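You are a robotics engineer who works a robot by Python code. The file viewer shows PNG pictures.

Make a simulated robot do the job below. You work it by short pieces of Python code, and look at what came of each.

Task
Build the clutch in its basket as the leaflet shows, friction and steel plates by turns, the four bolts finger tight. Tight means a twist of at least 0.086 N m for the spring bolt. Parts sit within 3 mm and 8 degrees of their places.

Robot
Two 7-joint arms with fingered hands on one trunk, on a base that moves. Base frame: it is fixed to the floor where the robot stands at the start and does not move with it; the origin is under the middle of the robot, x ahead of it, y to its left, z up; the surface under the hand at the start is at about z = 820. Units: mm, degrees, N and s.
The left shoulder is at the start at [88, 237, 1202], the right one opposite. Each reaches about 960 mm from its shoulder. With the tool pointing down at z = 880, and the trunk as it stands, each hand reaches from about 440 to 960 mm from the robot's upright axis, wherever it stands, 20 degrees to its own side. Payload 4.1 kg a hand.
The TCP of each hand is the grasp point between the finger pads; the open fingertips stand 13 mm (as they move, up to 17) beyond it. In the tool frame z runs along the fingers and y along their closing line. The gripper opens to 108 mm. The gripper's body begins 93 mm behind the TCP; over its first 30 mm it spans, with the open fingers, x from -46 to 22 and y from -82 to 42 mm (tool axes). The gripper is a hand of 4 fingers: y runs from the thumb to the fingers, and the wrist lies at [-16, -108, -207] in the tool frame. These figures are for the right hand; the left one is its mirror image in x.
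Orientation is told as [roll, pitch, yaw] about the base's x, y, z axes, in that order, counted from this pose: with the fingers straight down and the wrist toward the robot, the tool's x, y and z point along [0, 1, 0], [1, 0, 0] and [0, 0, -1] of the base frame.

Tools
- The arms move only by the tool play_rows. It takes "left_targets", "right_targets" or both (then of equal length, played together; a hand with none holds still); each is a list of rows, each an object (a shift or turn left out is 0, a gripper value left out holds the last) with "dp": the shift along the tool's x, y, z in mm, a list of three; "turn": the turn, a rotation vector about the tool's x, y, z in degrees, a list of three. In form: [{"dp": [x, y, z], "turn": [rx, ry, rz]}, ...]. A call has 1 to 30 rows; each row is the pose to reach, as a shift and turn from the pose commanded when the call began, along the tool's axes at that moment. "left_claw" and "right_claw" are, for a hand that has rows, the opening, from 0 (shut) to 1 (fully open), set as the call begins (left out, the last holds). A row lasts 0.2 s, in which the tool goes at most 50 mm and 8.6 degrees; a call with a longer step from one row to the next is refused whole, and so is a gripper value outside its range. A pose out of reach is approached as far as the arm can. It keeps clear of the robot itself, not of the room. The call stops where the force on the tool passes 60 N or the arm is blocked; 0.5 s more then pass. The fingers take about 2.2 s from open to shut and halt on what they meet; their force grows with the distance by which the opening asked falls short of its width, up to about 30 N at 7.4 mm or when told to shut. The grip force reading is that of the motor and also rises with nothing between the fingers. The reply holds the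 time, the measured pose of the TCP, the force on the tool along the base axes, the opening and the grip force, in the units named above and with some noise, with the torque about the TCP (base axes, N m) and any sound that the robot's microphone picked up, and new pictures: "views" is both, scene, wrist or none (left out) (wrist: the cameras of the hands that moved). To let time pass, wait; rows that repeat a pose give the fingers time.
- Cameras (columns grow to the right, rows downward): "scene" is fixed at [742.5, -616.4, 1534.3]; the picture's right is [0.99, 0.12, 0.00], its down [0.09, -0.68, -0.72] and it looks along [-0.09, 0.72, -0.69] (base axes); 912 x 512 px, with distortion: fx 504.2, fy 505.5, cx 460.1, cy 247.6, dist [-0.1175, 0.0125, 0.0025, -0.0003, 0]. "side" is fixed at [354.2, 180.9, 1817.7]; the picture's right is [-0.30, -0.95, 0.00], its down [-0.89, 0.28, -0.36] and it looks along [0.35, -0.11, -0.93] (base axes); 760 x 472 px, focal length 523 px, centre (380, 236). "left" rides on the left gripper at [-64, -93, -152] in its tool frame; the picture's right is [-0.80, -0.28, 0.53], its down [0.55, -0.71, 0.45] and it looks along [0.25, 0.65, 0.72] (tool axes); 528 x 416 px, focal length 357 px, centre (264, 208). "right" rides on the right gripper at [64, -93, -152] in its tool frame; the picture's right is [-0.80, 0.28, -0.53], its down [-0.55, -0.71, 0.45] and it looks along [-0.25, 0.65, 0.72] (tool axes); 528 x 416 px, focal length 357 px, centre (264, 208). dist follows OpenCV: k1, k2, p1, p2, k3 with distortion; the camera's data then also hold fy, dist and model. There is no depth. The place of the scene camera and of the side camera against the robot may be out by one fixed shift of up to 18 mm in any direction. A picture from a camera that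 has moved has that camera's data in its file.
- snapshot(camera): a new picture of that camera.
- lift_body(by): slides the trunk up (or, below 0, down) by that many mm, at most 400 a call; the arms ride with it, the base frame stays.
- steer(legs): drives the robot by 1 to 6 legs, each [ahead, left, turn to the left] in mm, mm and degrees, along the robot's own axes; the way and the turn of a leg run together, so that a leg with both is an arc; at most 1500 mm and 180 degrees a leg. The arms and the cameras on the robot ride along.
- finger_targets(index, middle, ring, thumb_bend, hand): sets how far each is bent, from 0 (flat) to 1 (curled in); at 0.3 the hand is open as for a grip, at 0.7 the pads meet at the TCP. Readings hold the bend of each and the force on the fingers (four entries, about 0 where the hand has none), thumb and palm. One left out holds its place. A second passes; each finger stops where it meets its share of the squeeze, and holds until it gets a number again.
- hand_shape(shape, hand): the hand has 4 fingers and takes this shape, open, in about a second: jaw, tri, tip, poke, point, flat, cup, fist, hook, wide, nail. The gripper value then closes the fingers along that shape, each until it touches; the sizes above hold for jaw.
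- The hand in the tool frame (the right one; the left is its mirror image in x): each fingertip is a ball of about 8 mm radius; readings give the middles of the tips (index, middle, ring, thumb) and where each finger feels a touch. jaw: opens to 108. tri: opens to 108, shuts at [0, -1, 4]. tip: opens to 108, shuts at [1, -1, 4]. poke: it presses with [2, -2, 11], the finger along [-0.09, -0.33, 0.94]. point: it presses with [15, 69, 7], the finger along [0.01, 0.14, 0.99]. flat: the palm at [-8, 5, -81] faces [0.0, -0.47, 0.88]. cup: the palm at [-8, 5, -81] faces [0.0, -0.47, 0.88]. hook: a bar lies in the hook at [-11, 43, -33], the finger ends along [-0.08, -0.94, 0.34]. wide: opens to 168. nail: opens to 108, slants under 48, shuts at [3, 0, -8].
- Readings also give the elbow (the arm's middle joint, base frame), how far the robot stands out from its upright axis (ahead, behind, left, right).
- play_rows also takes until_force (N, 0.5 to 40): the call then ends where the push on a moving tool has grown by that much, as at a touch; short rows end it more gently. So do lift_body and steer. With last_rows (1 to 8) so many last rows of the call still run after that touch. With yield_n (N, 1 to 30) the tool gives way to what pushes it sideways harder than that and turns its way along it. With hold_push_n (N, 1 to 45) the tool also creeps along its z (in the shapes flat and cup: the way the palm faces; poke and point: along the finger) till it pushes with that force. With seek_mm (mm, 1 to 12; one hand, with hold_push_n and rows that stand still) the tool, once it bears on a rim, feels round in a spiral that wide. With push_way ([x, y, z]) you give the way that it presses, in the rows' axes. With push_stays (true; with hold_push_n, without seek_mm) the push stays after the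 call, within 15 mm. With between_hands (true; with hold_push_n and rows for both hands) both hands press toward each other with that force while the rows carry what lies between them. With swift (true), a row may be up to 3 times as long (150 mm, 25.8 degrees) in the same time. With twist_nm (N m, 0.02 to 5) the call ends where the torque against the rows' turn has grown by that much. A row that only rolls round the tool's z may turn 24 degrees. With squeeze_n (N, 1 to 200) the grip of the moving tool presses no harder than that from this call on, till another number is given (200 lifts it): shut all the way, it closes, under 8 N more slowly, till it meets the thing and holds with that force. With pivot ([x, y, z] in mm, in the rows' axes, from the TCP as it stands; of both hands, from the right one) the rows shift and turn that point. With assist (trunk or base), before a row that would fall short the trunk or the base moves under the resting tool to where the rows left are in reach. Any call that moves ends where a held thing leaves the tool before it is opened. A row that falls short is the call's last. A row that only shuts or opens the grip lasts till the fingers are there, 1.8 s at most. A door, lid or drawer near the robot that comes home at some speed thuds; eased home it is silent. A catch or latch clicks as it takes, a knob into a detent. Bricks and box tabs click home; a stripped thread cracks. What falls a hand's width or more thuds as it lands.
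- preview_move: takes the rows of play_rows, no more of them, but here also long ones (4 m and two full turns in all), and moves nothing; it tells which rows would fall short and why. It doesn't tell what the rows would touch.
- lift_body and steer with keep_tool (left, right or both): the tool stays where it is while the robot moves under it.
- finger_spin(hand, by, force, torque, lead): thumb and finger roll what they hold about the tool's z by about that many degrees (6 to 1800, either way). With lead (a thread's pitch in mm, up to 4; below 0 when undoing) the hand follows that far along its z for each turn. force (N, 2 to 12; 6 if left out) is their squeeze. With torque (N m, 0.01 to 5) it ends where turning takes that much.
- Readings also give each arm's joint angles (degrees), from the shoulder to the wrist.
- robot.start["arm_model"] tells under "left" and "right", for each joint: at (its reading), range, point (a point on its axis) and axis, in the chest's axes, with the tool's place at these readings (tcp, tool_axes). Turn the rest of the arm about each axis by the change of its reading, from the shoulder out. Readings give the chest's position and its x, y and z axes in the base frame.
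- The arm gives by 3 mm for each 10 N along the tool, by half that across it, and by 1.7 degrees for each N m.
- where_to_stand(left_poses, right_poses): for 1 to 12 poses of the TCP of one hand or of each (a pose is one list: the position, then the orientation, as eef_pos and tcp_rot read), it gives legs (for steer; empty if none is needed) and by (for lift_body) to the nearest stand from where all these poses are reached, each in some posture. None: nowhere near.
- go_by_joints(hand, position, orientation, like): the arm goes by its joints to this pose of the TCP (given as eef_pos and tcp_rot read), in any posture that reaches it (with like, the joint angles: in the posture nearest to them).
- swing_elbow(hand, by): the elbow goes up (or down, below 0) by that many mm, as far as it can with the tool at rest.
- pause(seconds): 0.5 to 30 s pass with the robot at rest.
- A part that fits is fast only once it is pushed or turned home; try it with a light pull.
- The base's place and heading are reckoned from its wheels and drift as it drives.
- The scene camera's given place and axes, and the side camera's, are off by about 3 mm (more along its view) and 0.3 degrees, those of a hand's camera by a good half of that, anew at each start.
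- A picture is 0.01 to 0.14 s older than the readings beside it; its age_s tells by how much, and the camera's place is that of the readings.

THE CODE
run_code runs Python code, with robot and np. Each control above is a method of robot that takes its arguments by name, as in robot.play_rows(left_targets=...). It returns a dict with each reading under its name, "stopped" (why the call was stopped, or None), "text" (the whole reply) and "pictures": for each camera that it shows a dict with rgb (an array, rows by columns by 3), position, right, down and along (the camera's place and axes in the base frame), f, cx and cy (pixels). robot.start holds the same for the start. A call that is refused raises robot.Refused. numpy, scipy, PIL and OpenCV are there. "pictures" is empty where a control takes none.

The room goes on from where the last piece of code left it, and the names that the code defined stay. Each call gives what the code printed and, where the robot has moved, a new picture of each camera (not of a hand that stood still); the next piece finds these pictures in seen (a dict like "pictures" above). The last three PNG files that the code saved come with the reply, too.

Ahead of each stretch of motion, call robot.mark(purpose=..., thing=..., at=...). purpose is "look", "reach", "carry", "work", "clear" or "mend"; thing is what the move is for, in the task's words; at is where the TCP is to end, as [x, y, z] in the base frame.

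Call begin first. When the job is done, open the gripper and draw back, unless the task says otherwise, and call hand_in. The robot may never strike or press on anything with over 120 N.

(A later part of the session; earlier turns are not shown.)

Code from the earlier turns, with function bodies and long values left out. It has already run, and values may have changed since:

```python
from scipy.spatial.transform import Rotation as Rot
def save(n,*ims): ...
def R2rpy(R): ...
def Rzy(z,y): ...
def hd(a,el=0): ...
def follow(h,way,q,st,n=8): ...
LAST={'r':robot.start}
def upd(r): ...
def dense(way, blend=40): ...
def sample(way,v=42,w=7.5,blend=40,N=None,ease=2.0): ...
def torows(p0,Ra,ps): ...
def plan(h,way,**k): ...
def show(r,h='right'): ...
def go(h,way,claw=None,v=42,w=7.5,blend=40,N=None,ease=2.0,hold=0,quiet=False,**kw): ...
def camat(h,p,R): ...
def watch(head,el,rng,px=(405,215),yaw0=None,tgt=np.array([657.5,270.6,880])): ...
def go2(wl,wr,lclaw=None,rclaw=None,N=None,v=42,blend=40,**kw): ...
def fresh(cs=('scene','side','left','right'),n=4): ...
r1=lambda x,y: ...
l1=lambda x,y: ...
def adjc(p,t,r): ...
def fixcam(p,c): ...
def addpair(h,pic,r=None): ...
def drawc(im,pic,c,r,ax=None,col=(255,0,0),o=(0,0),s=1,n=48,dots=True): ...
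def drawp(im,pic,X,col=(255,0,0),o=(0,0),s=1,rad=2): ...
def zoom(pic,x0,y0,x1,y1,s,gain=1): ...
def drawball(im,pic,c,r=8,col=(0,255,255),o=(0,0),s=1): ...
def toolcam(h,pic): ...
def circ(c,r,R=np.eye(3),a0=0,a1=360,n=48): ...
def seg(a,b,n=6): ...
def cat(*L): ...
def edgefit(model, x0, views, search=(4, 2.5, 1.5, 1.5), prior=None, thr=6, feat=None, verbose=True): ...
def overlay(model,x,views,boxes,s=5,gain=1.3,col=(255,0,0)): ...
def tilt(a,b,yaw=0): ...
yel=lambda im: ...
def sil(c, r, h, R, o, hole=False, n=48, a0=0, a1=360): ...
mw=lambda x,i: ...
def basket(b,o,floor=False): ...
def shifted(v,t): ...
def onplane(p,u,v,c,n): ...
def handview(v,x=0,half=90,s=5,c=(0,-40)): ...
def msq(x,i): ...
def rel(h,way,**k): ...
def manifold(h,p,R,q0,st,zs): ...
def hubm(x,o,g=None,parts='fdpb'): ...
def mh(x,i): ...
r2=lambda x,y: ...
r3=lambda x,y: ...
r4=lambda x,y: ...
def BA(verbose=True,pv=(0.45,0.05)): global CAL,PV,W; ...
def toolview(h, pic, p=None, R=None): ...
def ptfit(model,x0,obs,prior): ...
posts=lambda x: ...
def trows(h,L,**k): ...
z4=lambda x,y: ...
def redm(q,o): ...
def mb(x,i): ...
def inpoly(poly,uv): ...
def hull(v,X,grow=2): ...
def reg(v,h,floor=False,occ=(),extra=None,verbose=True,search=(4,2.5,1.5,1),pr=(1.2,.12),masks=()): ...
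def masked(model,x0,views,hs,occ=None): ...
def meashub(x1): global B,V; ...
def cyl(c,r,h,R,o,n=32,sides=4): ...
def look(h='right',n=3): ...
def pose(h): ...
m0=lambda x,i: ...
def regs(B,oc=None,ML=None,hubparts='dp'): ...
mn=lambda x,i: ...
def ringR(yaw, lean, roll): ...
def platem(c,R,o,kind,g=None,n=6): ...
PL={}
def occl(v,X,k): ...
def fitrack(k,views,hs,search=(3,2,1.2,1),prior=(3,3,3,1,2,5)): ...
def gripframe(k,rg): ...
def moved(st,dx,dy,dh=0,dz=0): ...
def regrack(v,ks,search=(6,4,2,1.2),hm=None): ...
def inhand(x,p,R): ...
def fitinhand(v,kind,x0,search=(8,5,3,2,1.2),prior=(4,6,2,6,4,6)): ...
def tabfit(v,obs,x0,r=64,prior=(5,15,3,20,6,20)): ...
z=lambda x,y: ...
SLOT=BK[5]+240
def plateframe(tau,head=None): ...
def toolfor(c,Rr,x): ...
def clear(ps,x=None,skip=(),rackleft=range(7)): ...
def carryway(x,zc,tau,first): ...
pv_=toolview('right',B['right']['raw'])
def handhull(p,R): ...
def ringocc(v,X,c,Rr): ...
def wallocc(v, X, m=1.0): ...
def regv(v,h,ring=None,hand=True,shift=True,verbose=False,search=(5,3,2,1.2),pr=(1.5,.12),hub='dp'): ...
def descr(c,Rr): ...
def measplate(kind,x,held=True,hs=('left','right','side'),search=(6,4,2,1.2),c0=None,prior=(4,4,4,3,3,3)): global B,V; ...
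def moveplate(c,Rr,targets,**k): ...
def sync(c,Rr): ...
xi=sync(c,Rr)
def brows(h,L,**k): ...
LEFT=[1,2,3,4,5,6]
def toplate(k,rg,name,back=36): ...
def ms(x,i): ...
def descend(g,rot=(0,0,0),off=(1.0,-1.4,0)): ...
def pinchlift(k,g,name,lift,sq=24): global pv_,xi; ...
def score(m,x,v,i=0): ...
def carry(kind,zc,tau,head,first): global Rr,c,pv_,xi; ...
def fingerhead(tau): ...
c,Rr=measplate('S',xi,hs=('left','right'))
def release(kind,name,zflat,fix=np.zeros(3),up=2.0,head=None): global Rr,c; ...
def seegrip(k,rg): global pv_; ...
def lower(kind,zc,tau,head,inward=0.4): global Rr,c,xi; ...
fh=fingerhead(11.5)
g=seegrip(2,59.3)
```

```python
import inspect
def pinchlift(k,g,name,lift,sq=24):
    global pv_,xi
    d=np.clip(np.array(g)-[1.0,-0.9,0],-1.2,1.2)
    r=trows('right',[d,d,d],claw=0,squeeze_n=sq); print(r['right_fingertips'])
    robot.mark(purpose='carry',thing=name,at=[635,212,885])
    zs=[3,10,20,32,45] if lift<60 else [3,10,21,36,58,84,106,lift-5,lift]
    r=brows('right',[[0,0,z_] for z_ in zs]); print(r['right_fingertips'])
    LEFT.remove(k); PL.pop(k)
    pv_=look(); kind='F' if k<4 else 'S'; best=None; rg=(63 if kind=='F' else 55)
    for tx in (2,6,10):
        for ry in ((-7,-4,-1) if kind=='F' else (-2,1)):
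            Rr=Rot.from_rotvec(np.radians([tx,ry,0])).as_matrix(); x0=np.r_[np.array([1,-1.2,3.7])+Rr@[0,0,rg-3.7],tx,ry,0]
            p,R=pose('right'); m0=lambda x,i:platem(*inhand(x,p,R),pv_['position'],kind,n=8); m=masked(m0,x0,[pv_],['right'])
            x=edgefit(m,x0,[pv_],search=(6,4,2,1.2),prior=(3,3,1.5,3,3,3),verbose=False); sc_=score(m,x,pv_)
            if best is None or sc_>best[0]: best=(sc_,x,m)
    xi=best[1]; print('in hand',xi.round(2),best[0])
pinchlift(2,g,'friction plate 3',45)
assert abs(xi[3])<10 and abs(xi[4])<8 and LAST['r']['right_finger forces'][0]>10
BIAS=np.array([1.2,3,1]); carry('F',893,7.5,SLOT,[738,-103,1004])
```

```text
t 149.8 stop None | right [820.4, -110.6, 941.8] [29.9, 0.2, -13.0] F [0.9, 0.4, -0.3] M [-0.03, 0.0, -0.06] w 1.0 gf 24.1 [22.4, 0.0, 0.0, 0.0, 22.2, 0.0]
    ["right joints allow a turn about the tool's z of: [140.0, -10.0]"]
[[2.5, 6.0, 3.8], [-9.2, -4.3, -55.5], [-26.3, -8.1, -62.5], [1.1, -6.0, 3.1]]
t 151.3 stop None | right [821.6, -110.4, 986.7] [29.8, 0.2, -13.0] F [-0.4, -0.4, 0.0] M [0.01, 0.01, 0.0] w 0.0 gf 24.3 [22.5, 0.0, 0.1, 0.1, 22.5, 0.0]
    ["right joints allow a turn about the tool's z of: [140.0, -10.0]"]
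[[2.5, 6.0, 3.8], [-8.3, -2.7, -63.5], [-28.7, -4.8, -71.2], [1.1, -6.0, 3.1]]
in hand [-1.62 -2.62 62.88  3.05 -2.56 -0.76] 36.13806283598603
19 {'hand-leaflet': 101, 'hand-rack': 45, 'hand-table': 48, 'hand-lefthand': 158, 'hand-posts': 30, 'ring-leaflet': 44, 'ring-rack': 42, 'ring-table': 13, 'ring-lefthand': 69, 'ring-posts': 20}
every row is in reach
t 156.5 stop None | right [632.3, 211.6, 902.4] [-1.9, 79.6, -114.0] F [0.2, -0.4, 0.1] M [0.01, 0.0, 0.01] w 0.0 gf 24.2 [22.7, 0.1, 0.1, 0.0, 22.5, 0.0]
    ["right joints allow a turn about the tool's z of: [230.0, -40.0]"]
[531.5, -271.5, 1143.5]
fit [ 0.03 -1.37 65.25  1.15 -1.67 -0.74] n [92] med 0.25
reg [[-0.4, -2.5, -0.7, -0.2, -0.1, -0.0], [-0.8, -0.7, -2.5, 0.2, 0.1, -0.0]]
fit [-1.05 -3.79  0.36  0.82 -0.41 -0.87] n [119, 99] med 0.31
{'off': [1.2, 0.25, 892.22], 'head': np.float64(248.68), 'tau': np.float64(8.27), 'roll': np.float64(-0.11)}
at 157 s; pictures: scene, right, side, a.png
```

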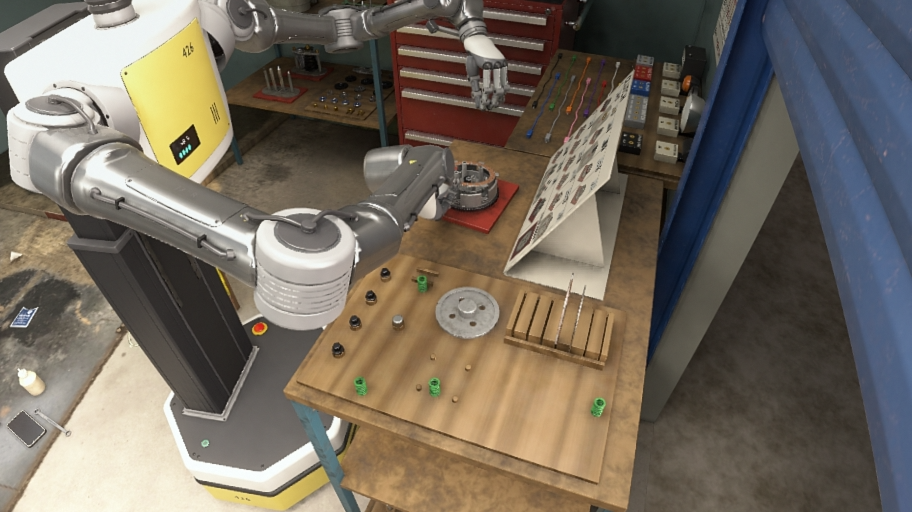

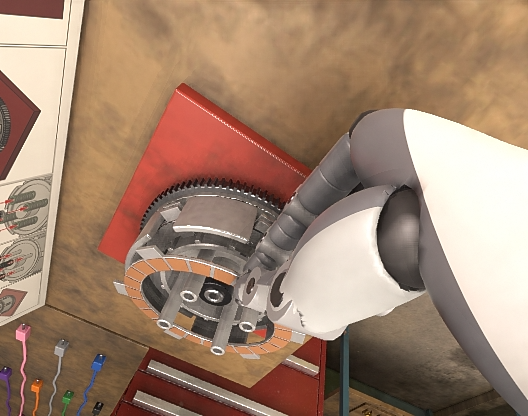

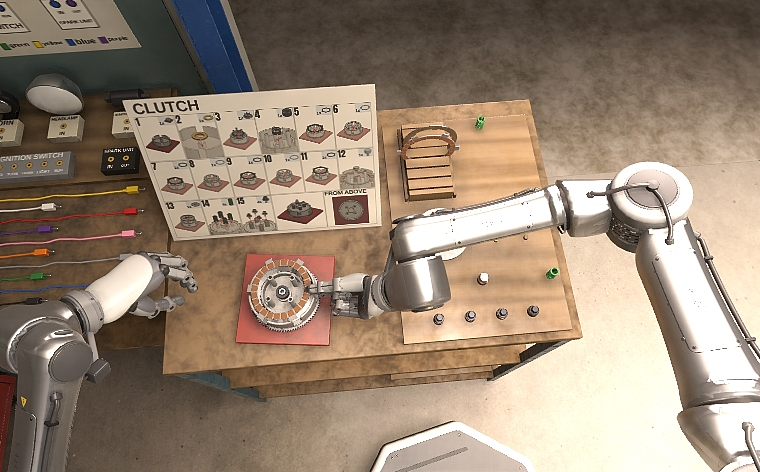

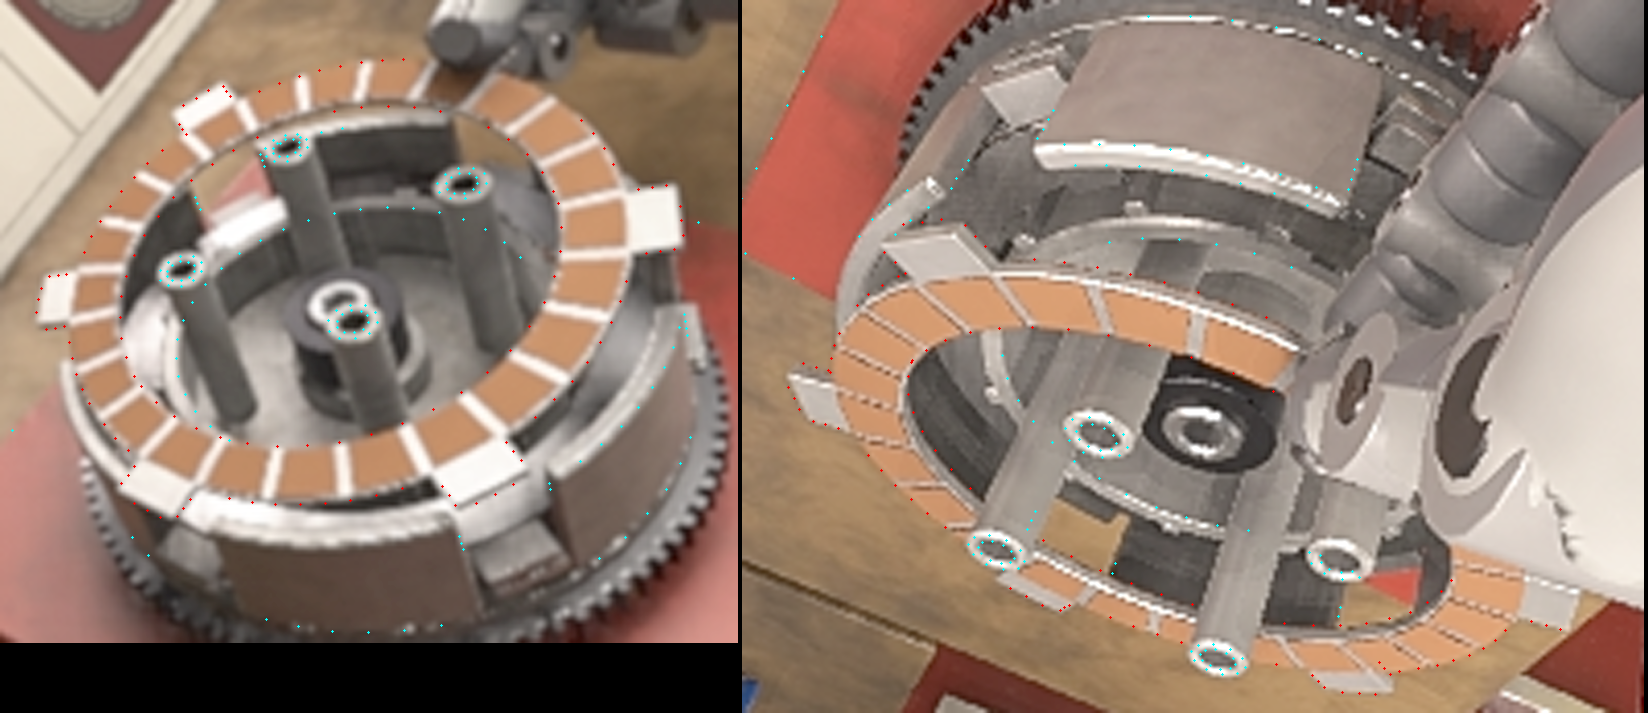

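```python
import inspect
print(c,xi)
lower('F',875.5,7.5,SLOT,inward=0.2)
```

```text
[656.86984998 269.25724778 892.21575075] [ 0.48679423 -1.02659495 61.3467881   2.06361229 -0.80822073 -0.67995257]
t 158.0 stop None | right [633.7, 210.8, 885.1] [-1.7, 80.4, -112.1] F [-0.3, -0.7, -0.1] M [0.01, 0.0, 0.01] w 0.0 gf 24.3 [22.7, 0.0, 0.0, 0.1, 22.5, 0.0]
    ["right joints allow a turn about the tool's z of: [240.0, -40.0]"]
reg [[0.8, -2.0, 1.0, -0.0, -0.0, -0.3], [-0.5, -1.7, -0.2, 0.1, 0.3, -0.1]]
fit [-0.73 -0.52  1.24 -0.31 -0.08 -0.67] n [95, 73] med 0.3
{'off': [-0.34, -0.03, 876.41], 'head': np.float64(249.73), 'tau': np.float64(7.76), 'roll': np.float64(0.28)}
at 158 s; pictures: scene, right, side, a.png
```

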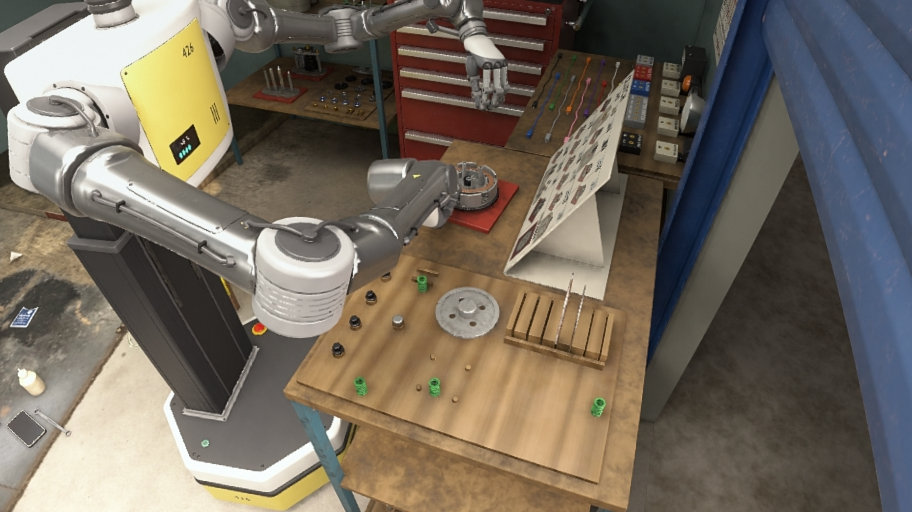

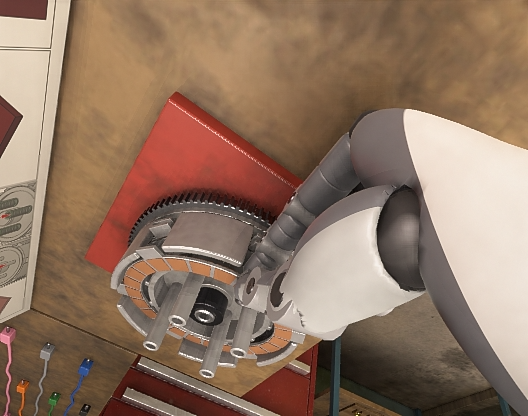

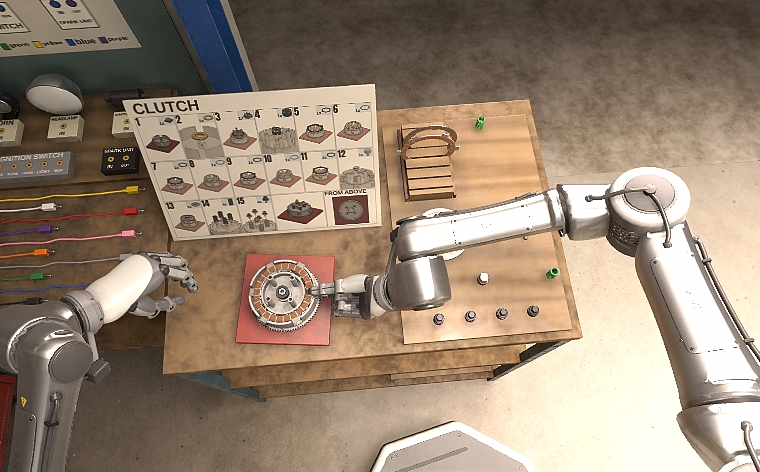

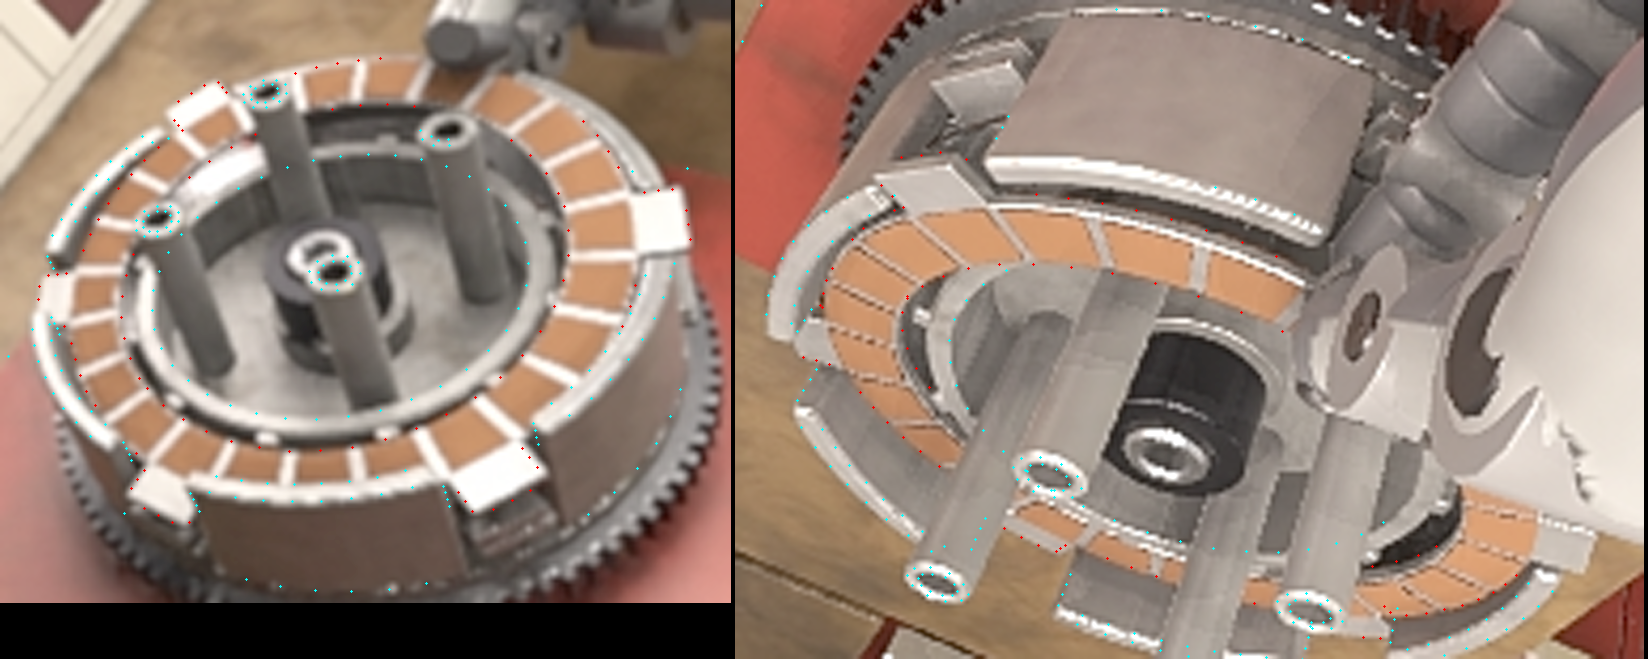

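```python
release('F','friction plate 3',867.6,fix=[0.3,0.0,-0.4],up=2.0)
```

```text
t 160.5 stop None | right [625.3, 187.4, 891.1] [-1.8, 80.5, -112.2] F [-1.0, 0.1, -0.2] M [0.01, -0.02, 0.01] w 6.2 gf 0.0 [0.0, 0.1, 0.0, 0.0, 0.0, 0.1]
    ["right joints allow a turn about the tool's z of: [240.0, -40.0]"]
[[1.4, 9.8, 3.6], [-9.9, -3.9, -50.7], [-26.6, -7.6, -61.2], [0.5, -10.7, 3.3]]
reg [[-0.2, -2.2, 0.4, -0.2, 0.0, -0.0], [-1.4, -2.3, -1.3, 0.4, 0.2, 0.0]]
fit [ 0.47  1.29 -0.26  0.09  0.18 -0.52] n [97, 55] med 0.21
{'off': [0.47, 1.29, 867.34], 'head': np.float64(250.02), 'tau': np.float64(-0.02), 'roll': np.float64(-0.2)}
at 161 s; pictures: scene, right, side, a.png
```

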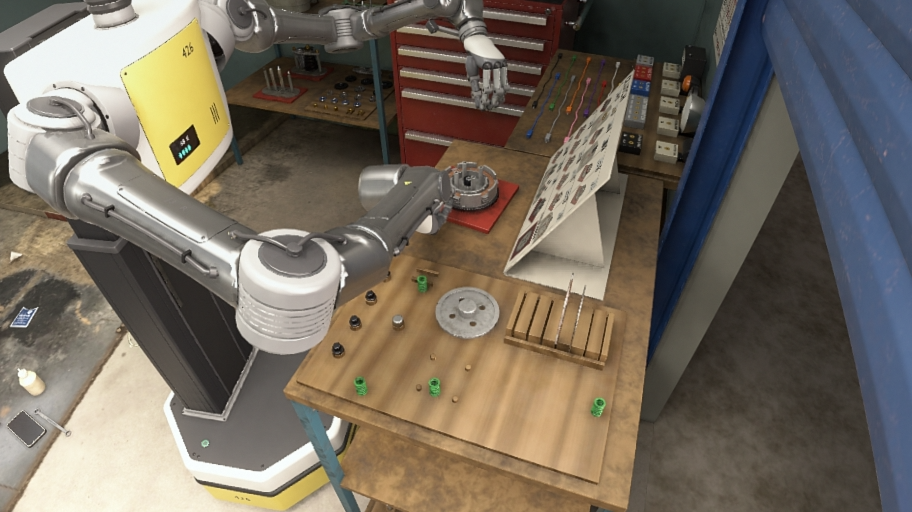

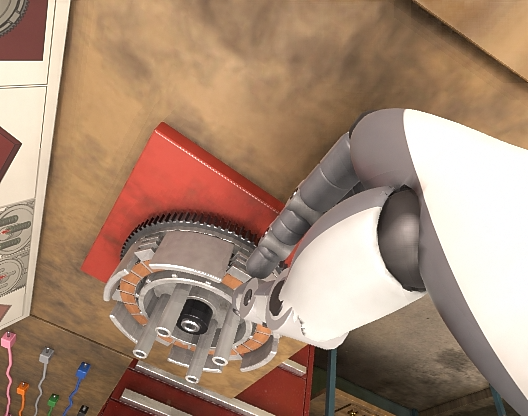

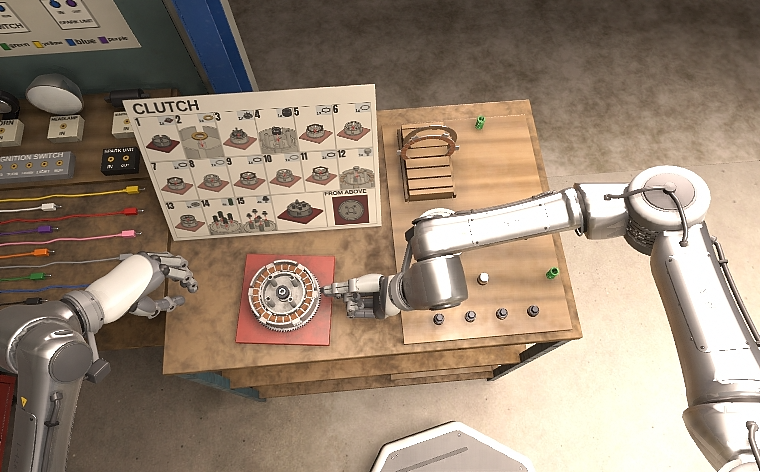

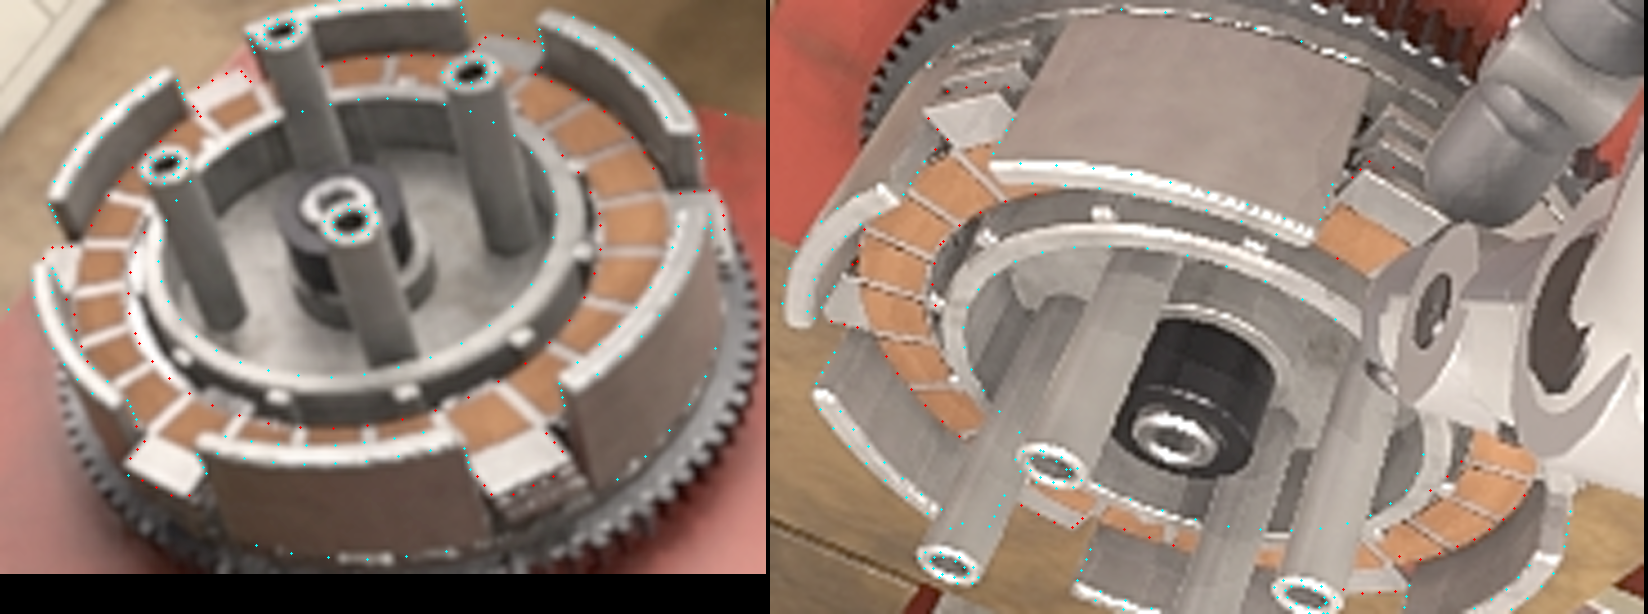

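```python
print(LEFT)
g=toplate(4,51.6,'steel plate 3')
```

```text
[3, 4]
17 {'hand-leaflet': 71, 'hand-rack': 23, 'hand-table': 52, 'hand-lefthand': 191, 'hand-posts': 61}
every row is in reach
t 164.6 stop None | right [868.7, -107.2, 975.3] [7.2, 0.3, -12.5] F [-0.1, 0.5, 0.1] M [0.0, -0.03, 0.0] w 6.5 gf 0.1 [0.0, 0.0, 0.0, 0.0, 0.1, 0.0]
    ["right joints allow a turn about the tool's z of: [80.0, -30.0]"]
[[0.7, 11.2, 4.0], [-9.9, -3.9, -50.7], [-27.3, -7.8, -59.8], [-0.8, -11.7, 3.4]] [92.3, 48.5, -95.5, 69.4, -102.8, 49.6, -114.7] [511.2, -331.4, 1285.2]
fit [-0.34  2.12  0.84  0.27 -0.18  0.33] n [138] med 0.26
grip point in tool [ 1.02059908 -0.97634998 35.49332422] rot [-0.16610598  0.04057028  0.17260853]
at 165 s; pictures: scene, right, side, a.png
```

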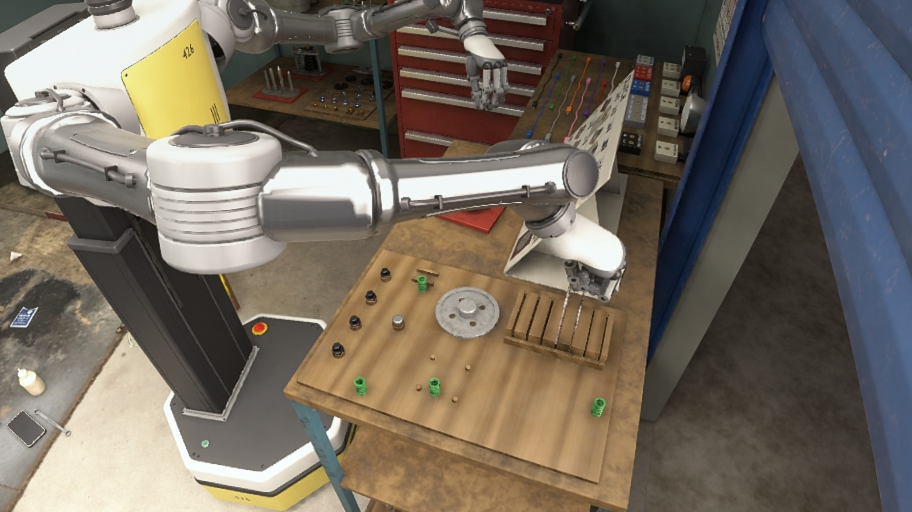

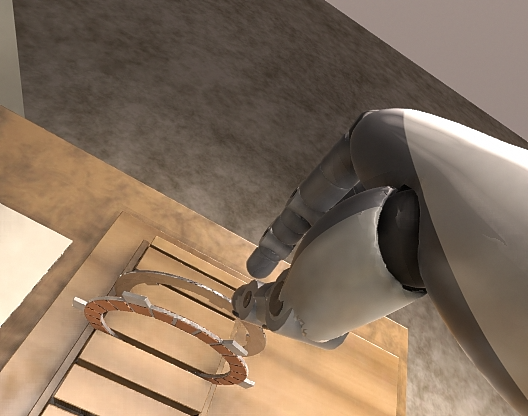

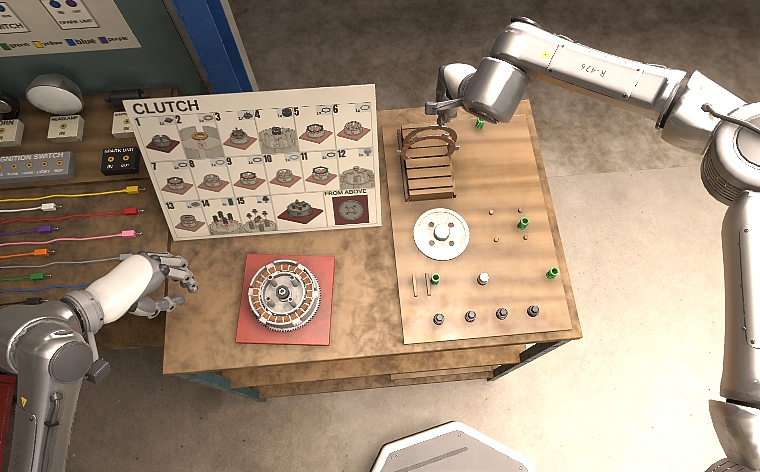

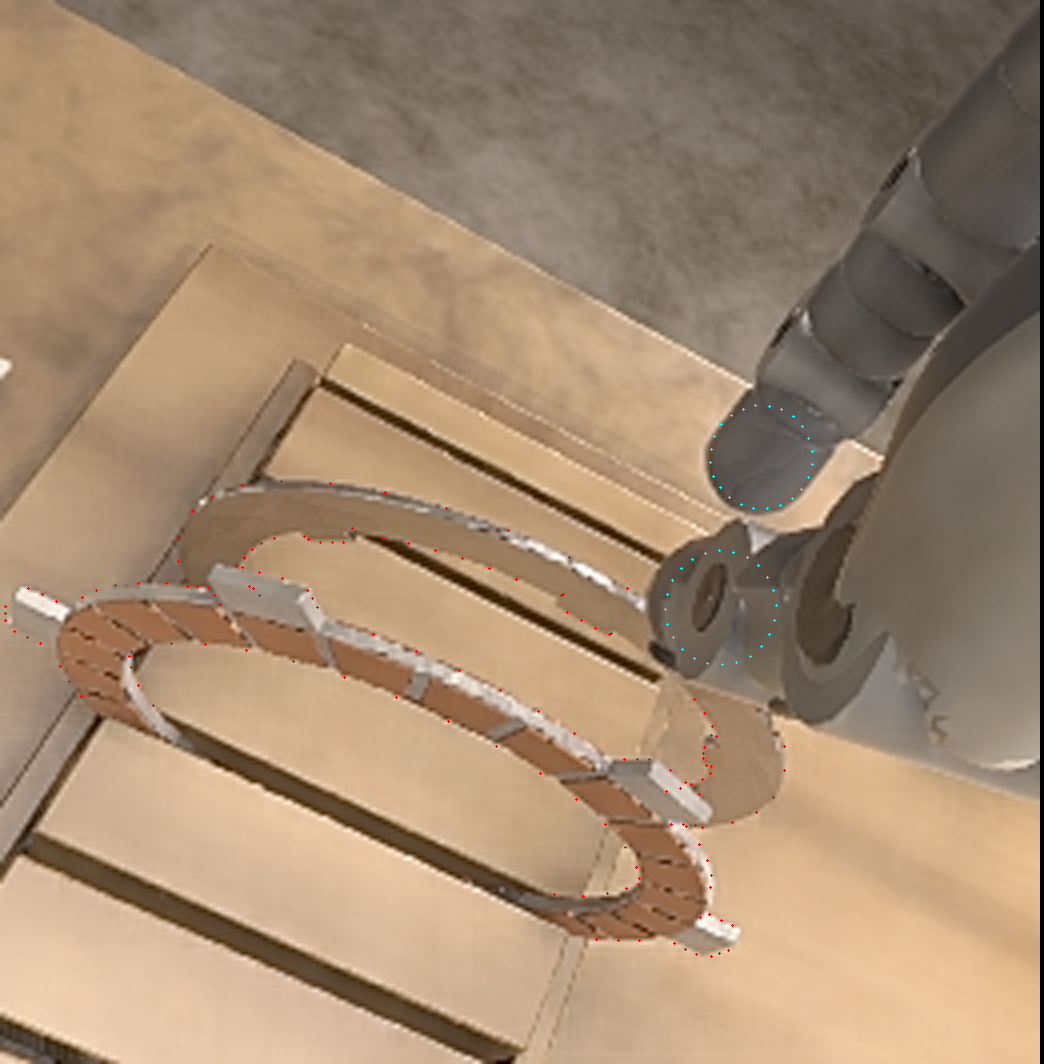

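```python
descend(g,off=(1.2,-1.2,0.3)); g=seegrip(4,51.6)
```

```text
t 166.2 stop None | right [871.8, -103.4, 938.3] [7.2, 0.3, -12.6] F [-0.4, -0.2, -0.1] M [-0.01, -0.02, 0.0] w 6.5 gf 0.2 [0.1, 0.0, 0.0, 0.0, 0.0, 0.0]
    ["right joints allow a turn about the tool's z of: [80.0, -30.0]"]
fit [-0.2   1.72  1.13 -0.46 -0.4   0.18] n [93] med 0.28
grip point in tool [ 1.35363973 -2.59588451 -1.53475847] rot [-0.18127826  0.06028004  0.04160326]
at 166 s; pictures: scene, right, side, a.png
```

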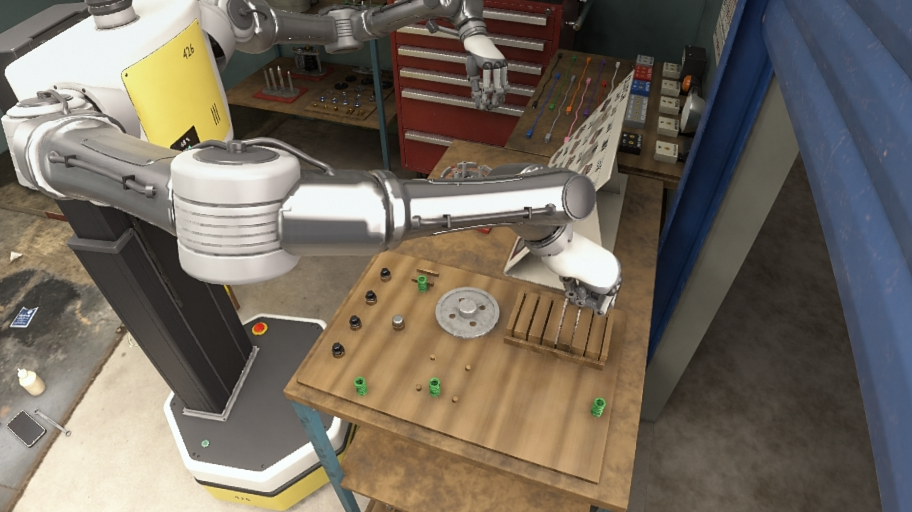

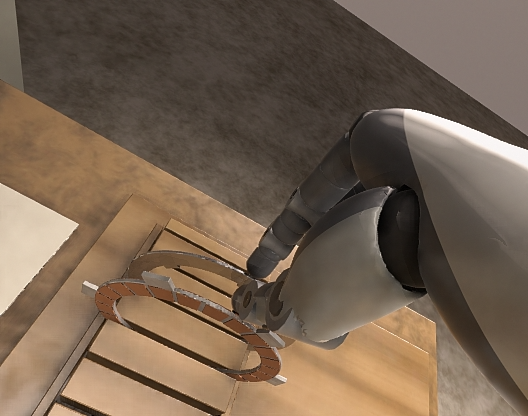

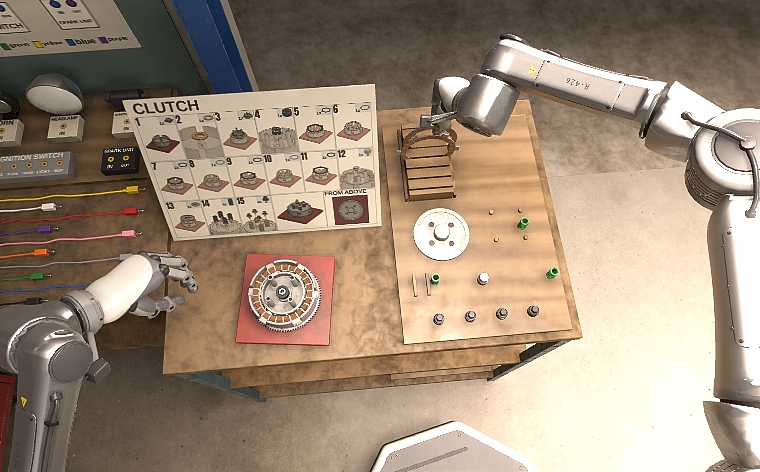

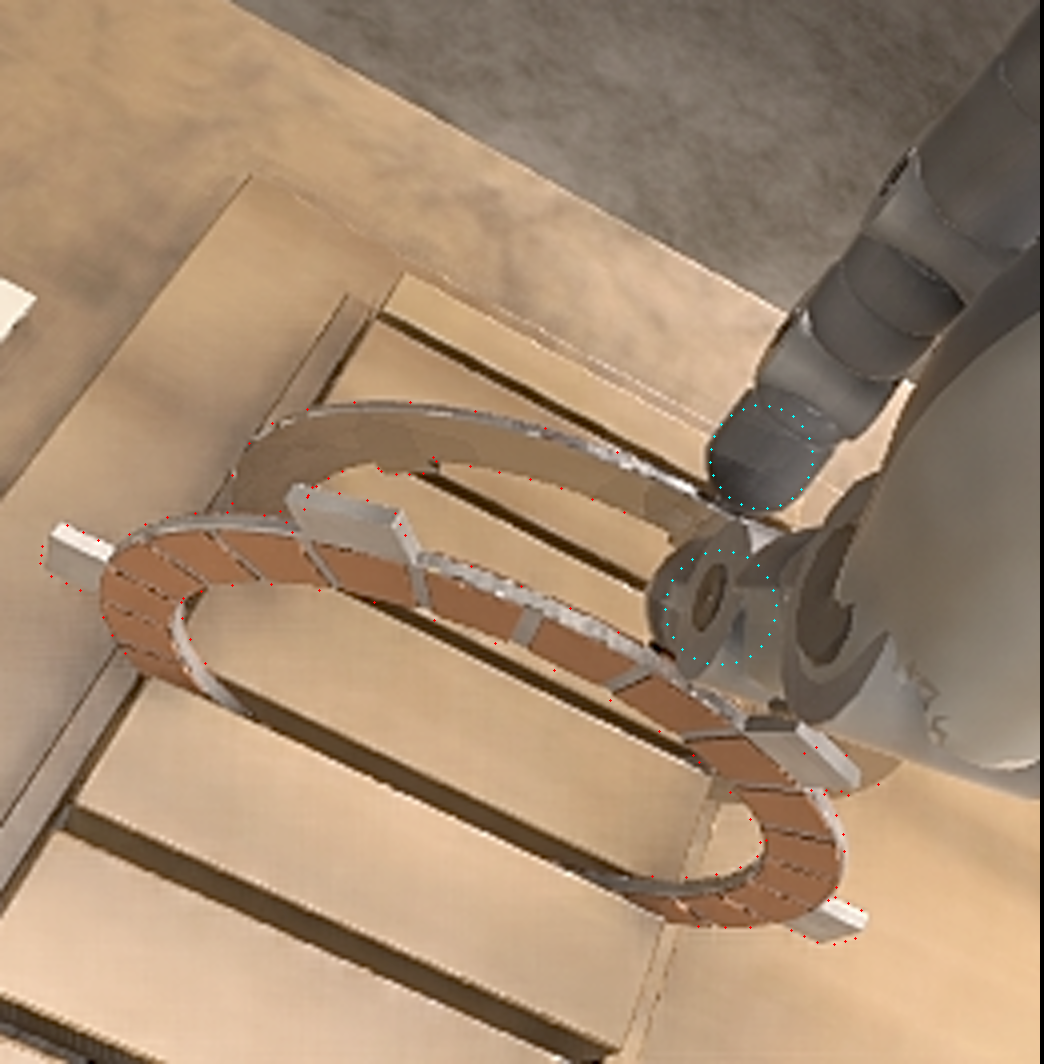

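```python
pinchlift(4,g,'steel plate 3',128)
p,R=pose('right'); m0=lambda x,i:platem(*inhand(x,p,R),pv_['position'],'S',n=8); m=masked(m0,xi,[pv_],['right'])
save('a.png',*overlay(m,xi,[pv_],[(70,150,330,416)],4))
```

```text
t 167.3 stop None | right [869.5, -103.4, 940.3] [7.3, 0.3, -12.7] F [0.0, -0.9, -0.6] M [-0.02, 0.0, -0.03] w 0.0 gf 24.2 [22.9, 0.0, 0.1, 0.0, 22.9, 0.1]
    ["right joints allow a turn about the tool's z of: [80.0, -30.0]"]
[[2.1, 6.4, 3.8], [-9.7, -3.4, -55.6], [-27.2, -7.6, -63.6], [1.6, -4.5, 2.6]]
t 169.6 stop None | right [870.0, -101.6, 1068.7] [7.3, 0.4, -12.7] F [0.2, -0.8, -0.2] M [0.0, 0.02, 0.02] w 0.0 gf 24.1 [21.4, 0.0, 0.0, 0.0, 21.4, 0.1]
    ["right joints allow a turn about the tool's z of: [80.0, -30.0]"]
[[2.1, 6.4, 3.8], [-9.1, -3.0, -63.0], [-26.4, -3.8, -70.9], [1.6, -4.5, 2.6]]
in hand [ 0.35 -2.44 54.87  3.13 -1.73 -0.84] 35.0278610842246
at 170 s; pictures: scene, right, side, a.png
```

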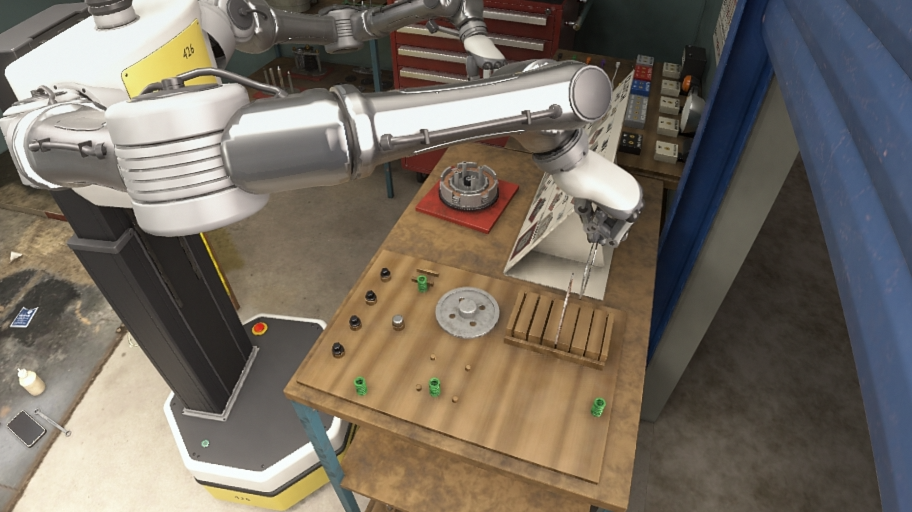

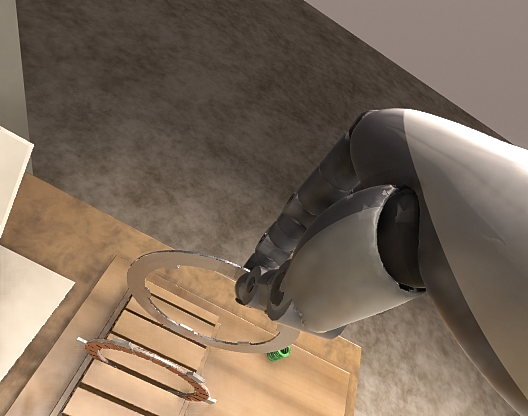

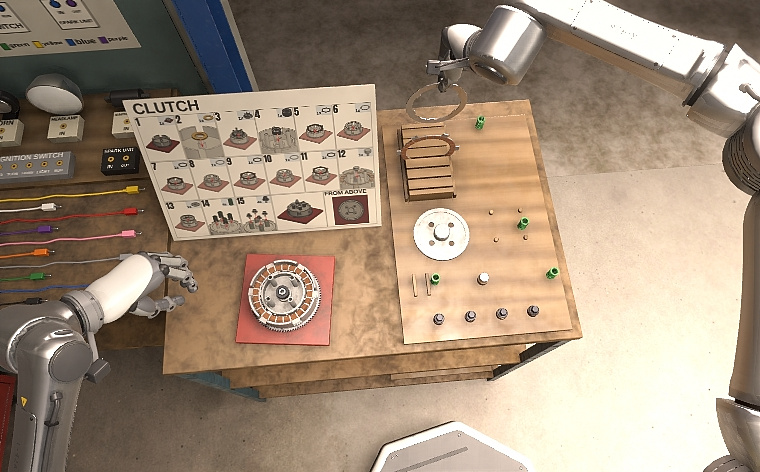

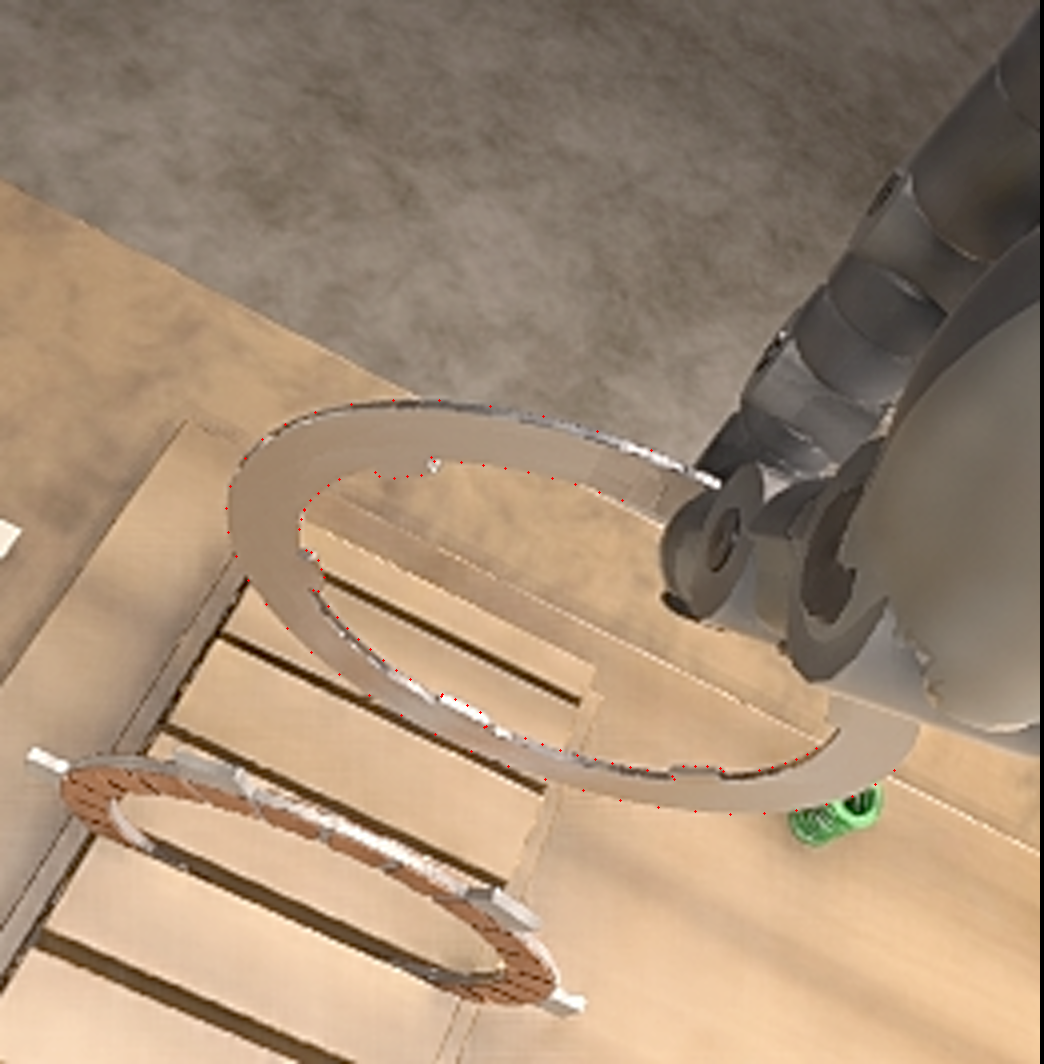

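```python
print(BIAS, fingerhead(11.5))
BIAS=np.array([1.2,2.5,2.0])
carry('S',899,11.5,250.8,[755,-118,1070]); print(fingerhead(11.5))
```

```text
[1.2 3.  1. ] 250.9999999999998
20 {'hand-leaflet': 107, 'hand-rack': 113, 'hand-table': 61, 'hand-lefthand': 147, 'hand-posts': 23, 'ring-leaflet': 56, 'ring-rack': 5, 'ring-table': 68, 'ring-lefthand': 68, 'ring-posts': 21}
every row is in reach
t 174.3 stop None | right [633.6, 218.5, 910.6] [-1.3, 75.1, -112.1] F [-0.8, -0.7, 0.0] M [0.0, 0.01, 0.01] w 0.0 gf 24.0 [22.1, 0.0, 0.0, 0.0, 21.7, 0.0]
    ["right joints allow a turn about the tool's z of: [230.0, -50.0]"]
[543.4, -250.2, 1190.8]
fit [ 0.42 -1.4  54.8   1.92 -1.81 -1.2 ] n [81] med 0.14
reg [[-0.1, -2.5, -0.8, -0.3, -0.0, 0.0], [-0.4, -0.5, -1.0, 0.1, 0.4, -0.1]]
fit [-0.4  -0.71  0.12 -0.42  0.24 -1.1 ] n [119, 79] med 0.17
{'off': [-1.58, -0.0, 897.56], 'head': np.float64(249.98), 'tau': np.float64(13.44), 'roll': np.float64(0.14)}
249.99999999999986
at 174 s; pictures: scene, right, side, a.png
```

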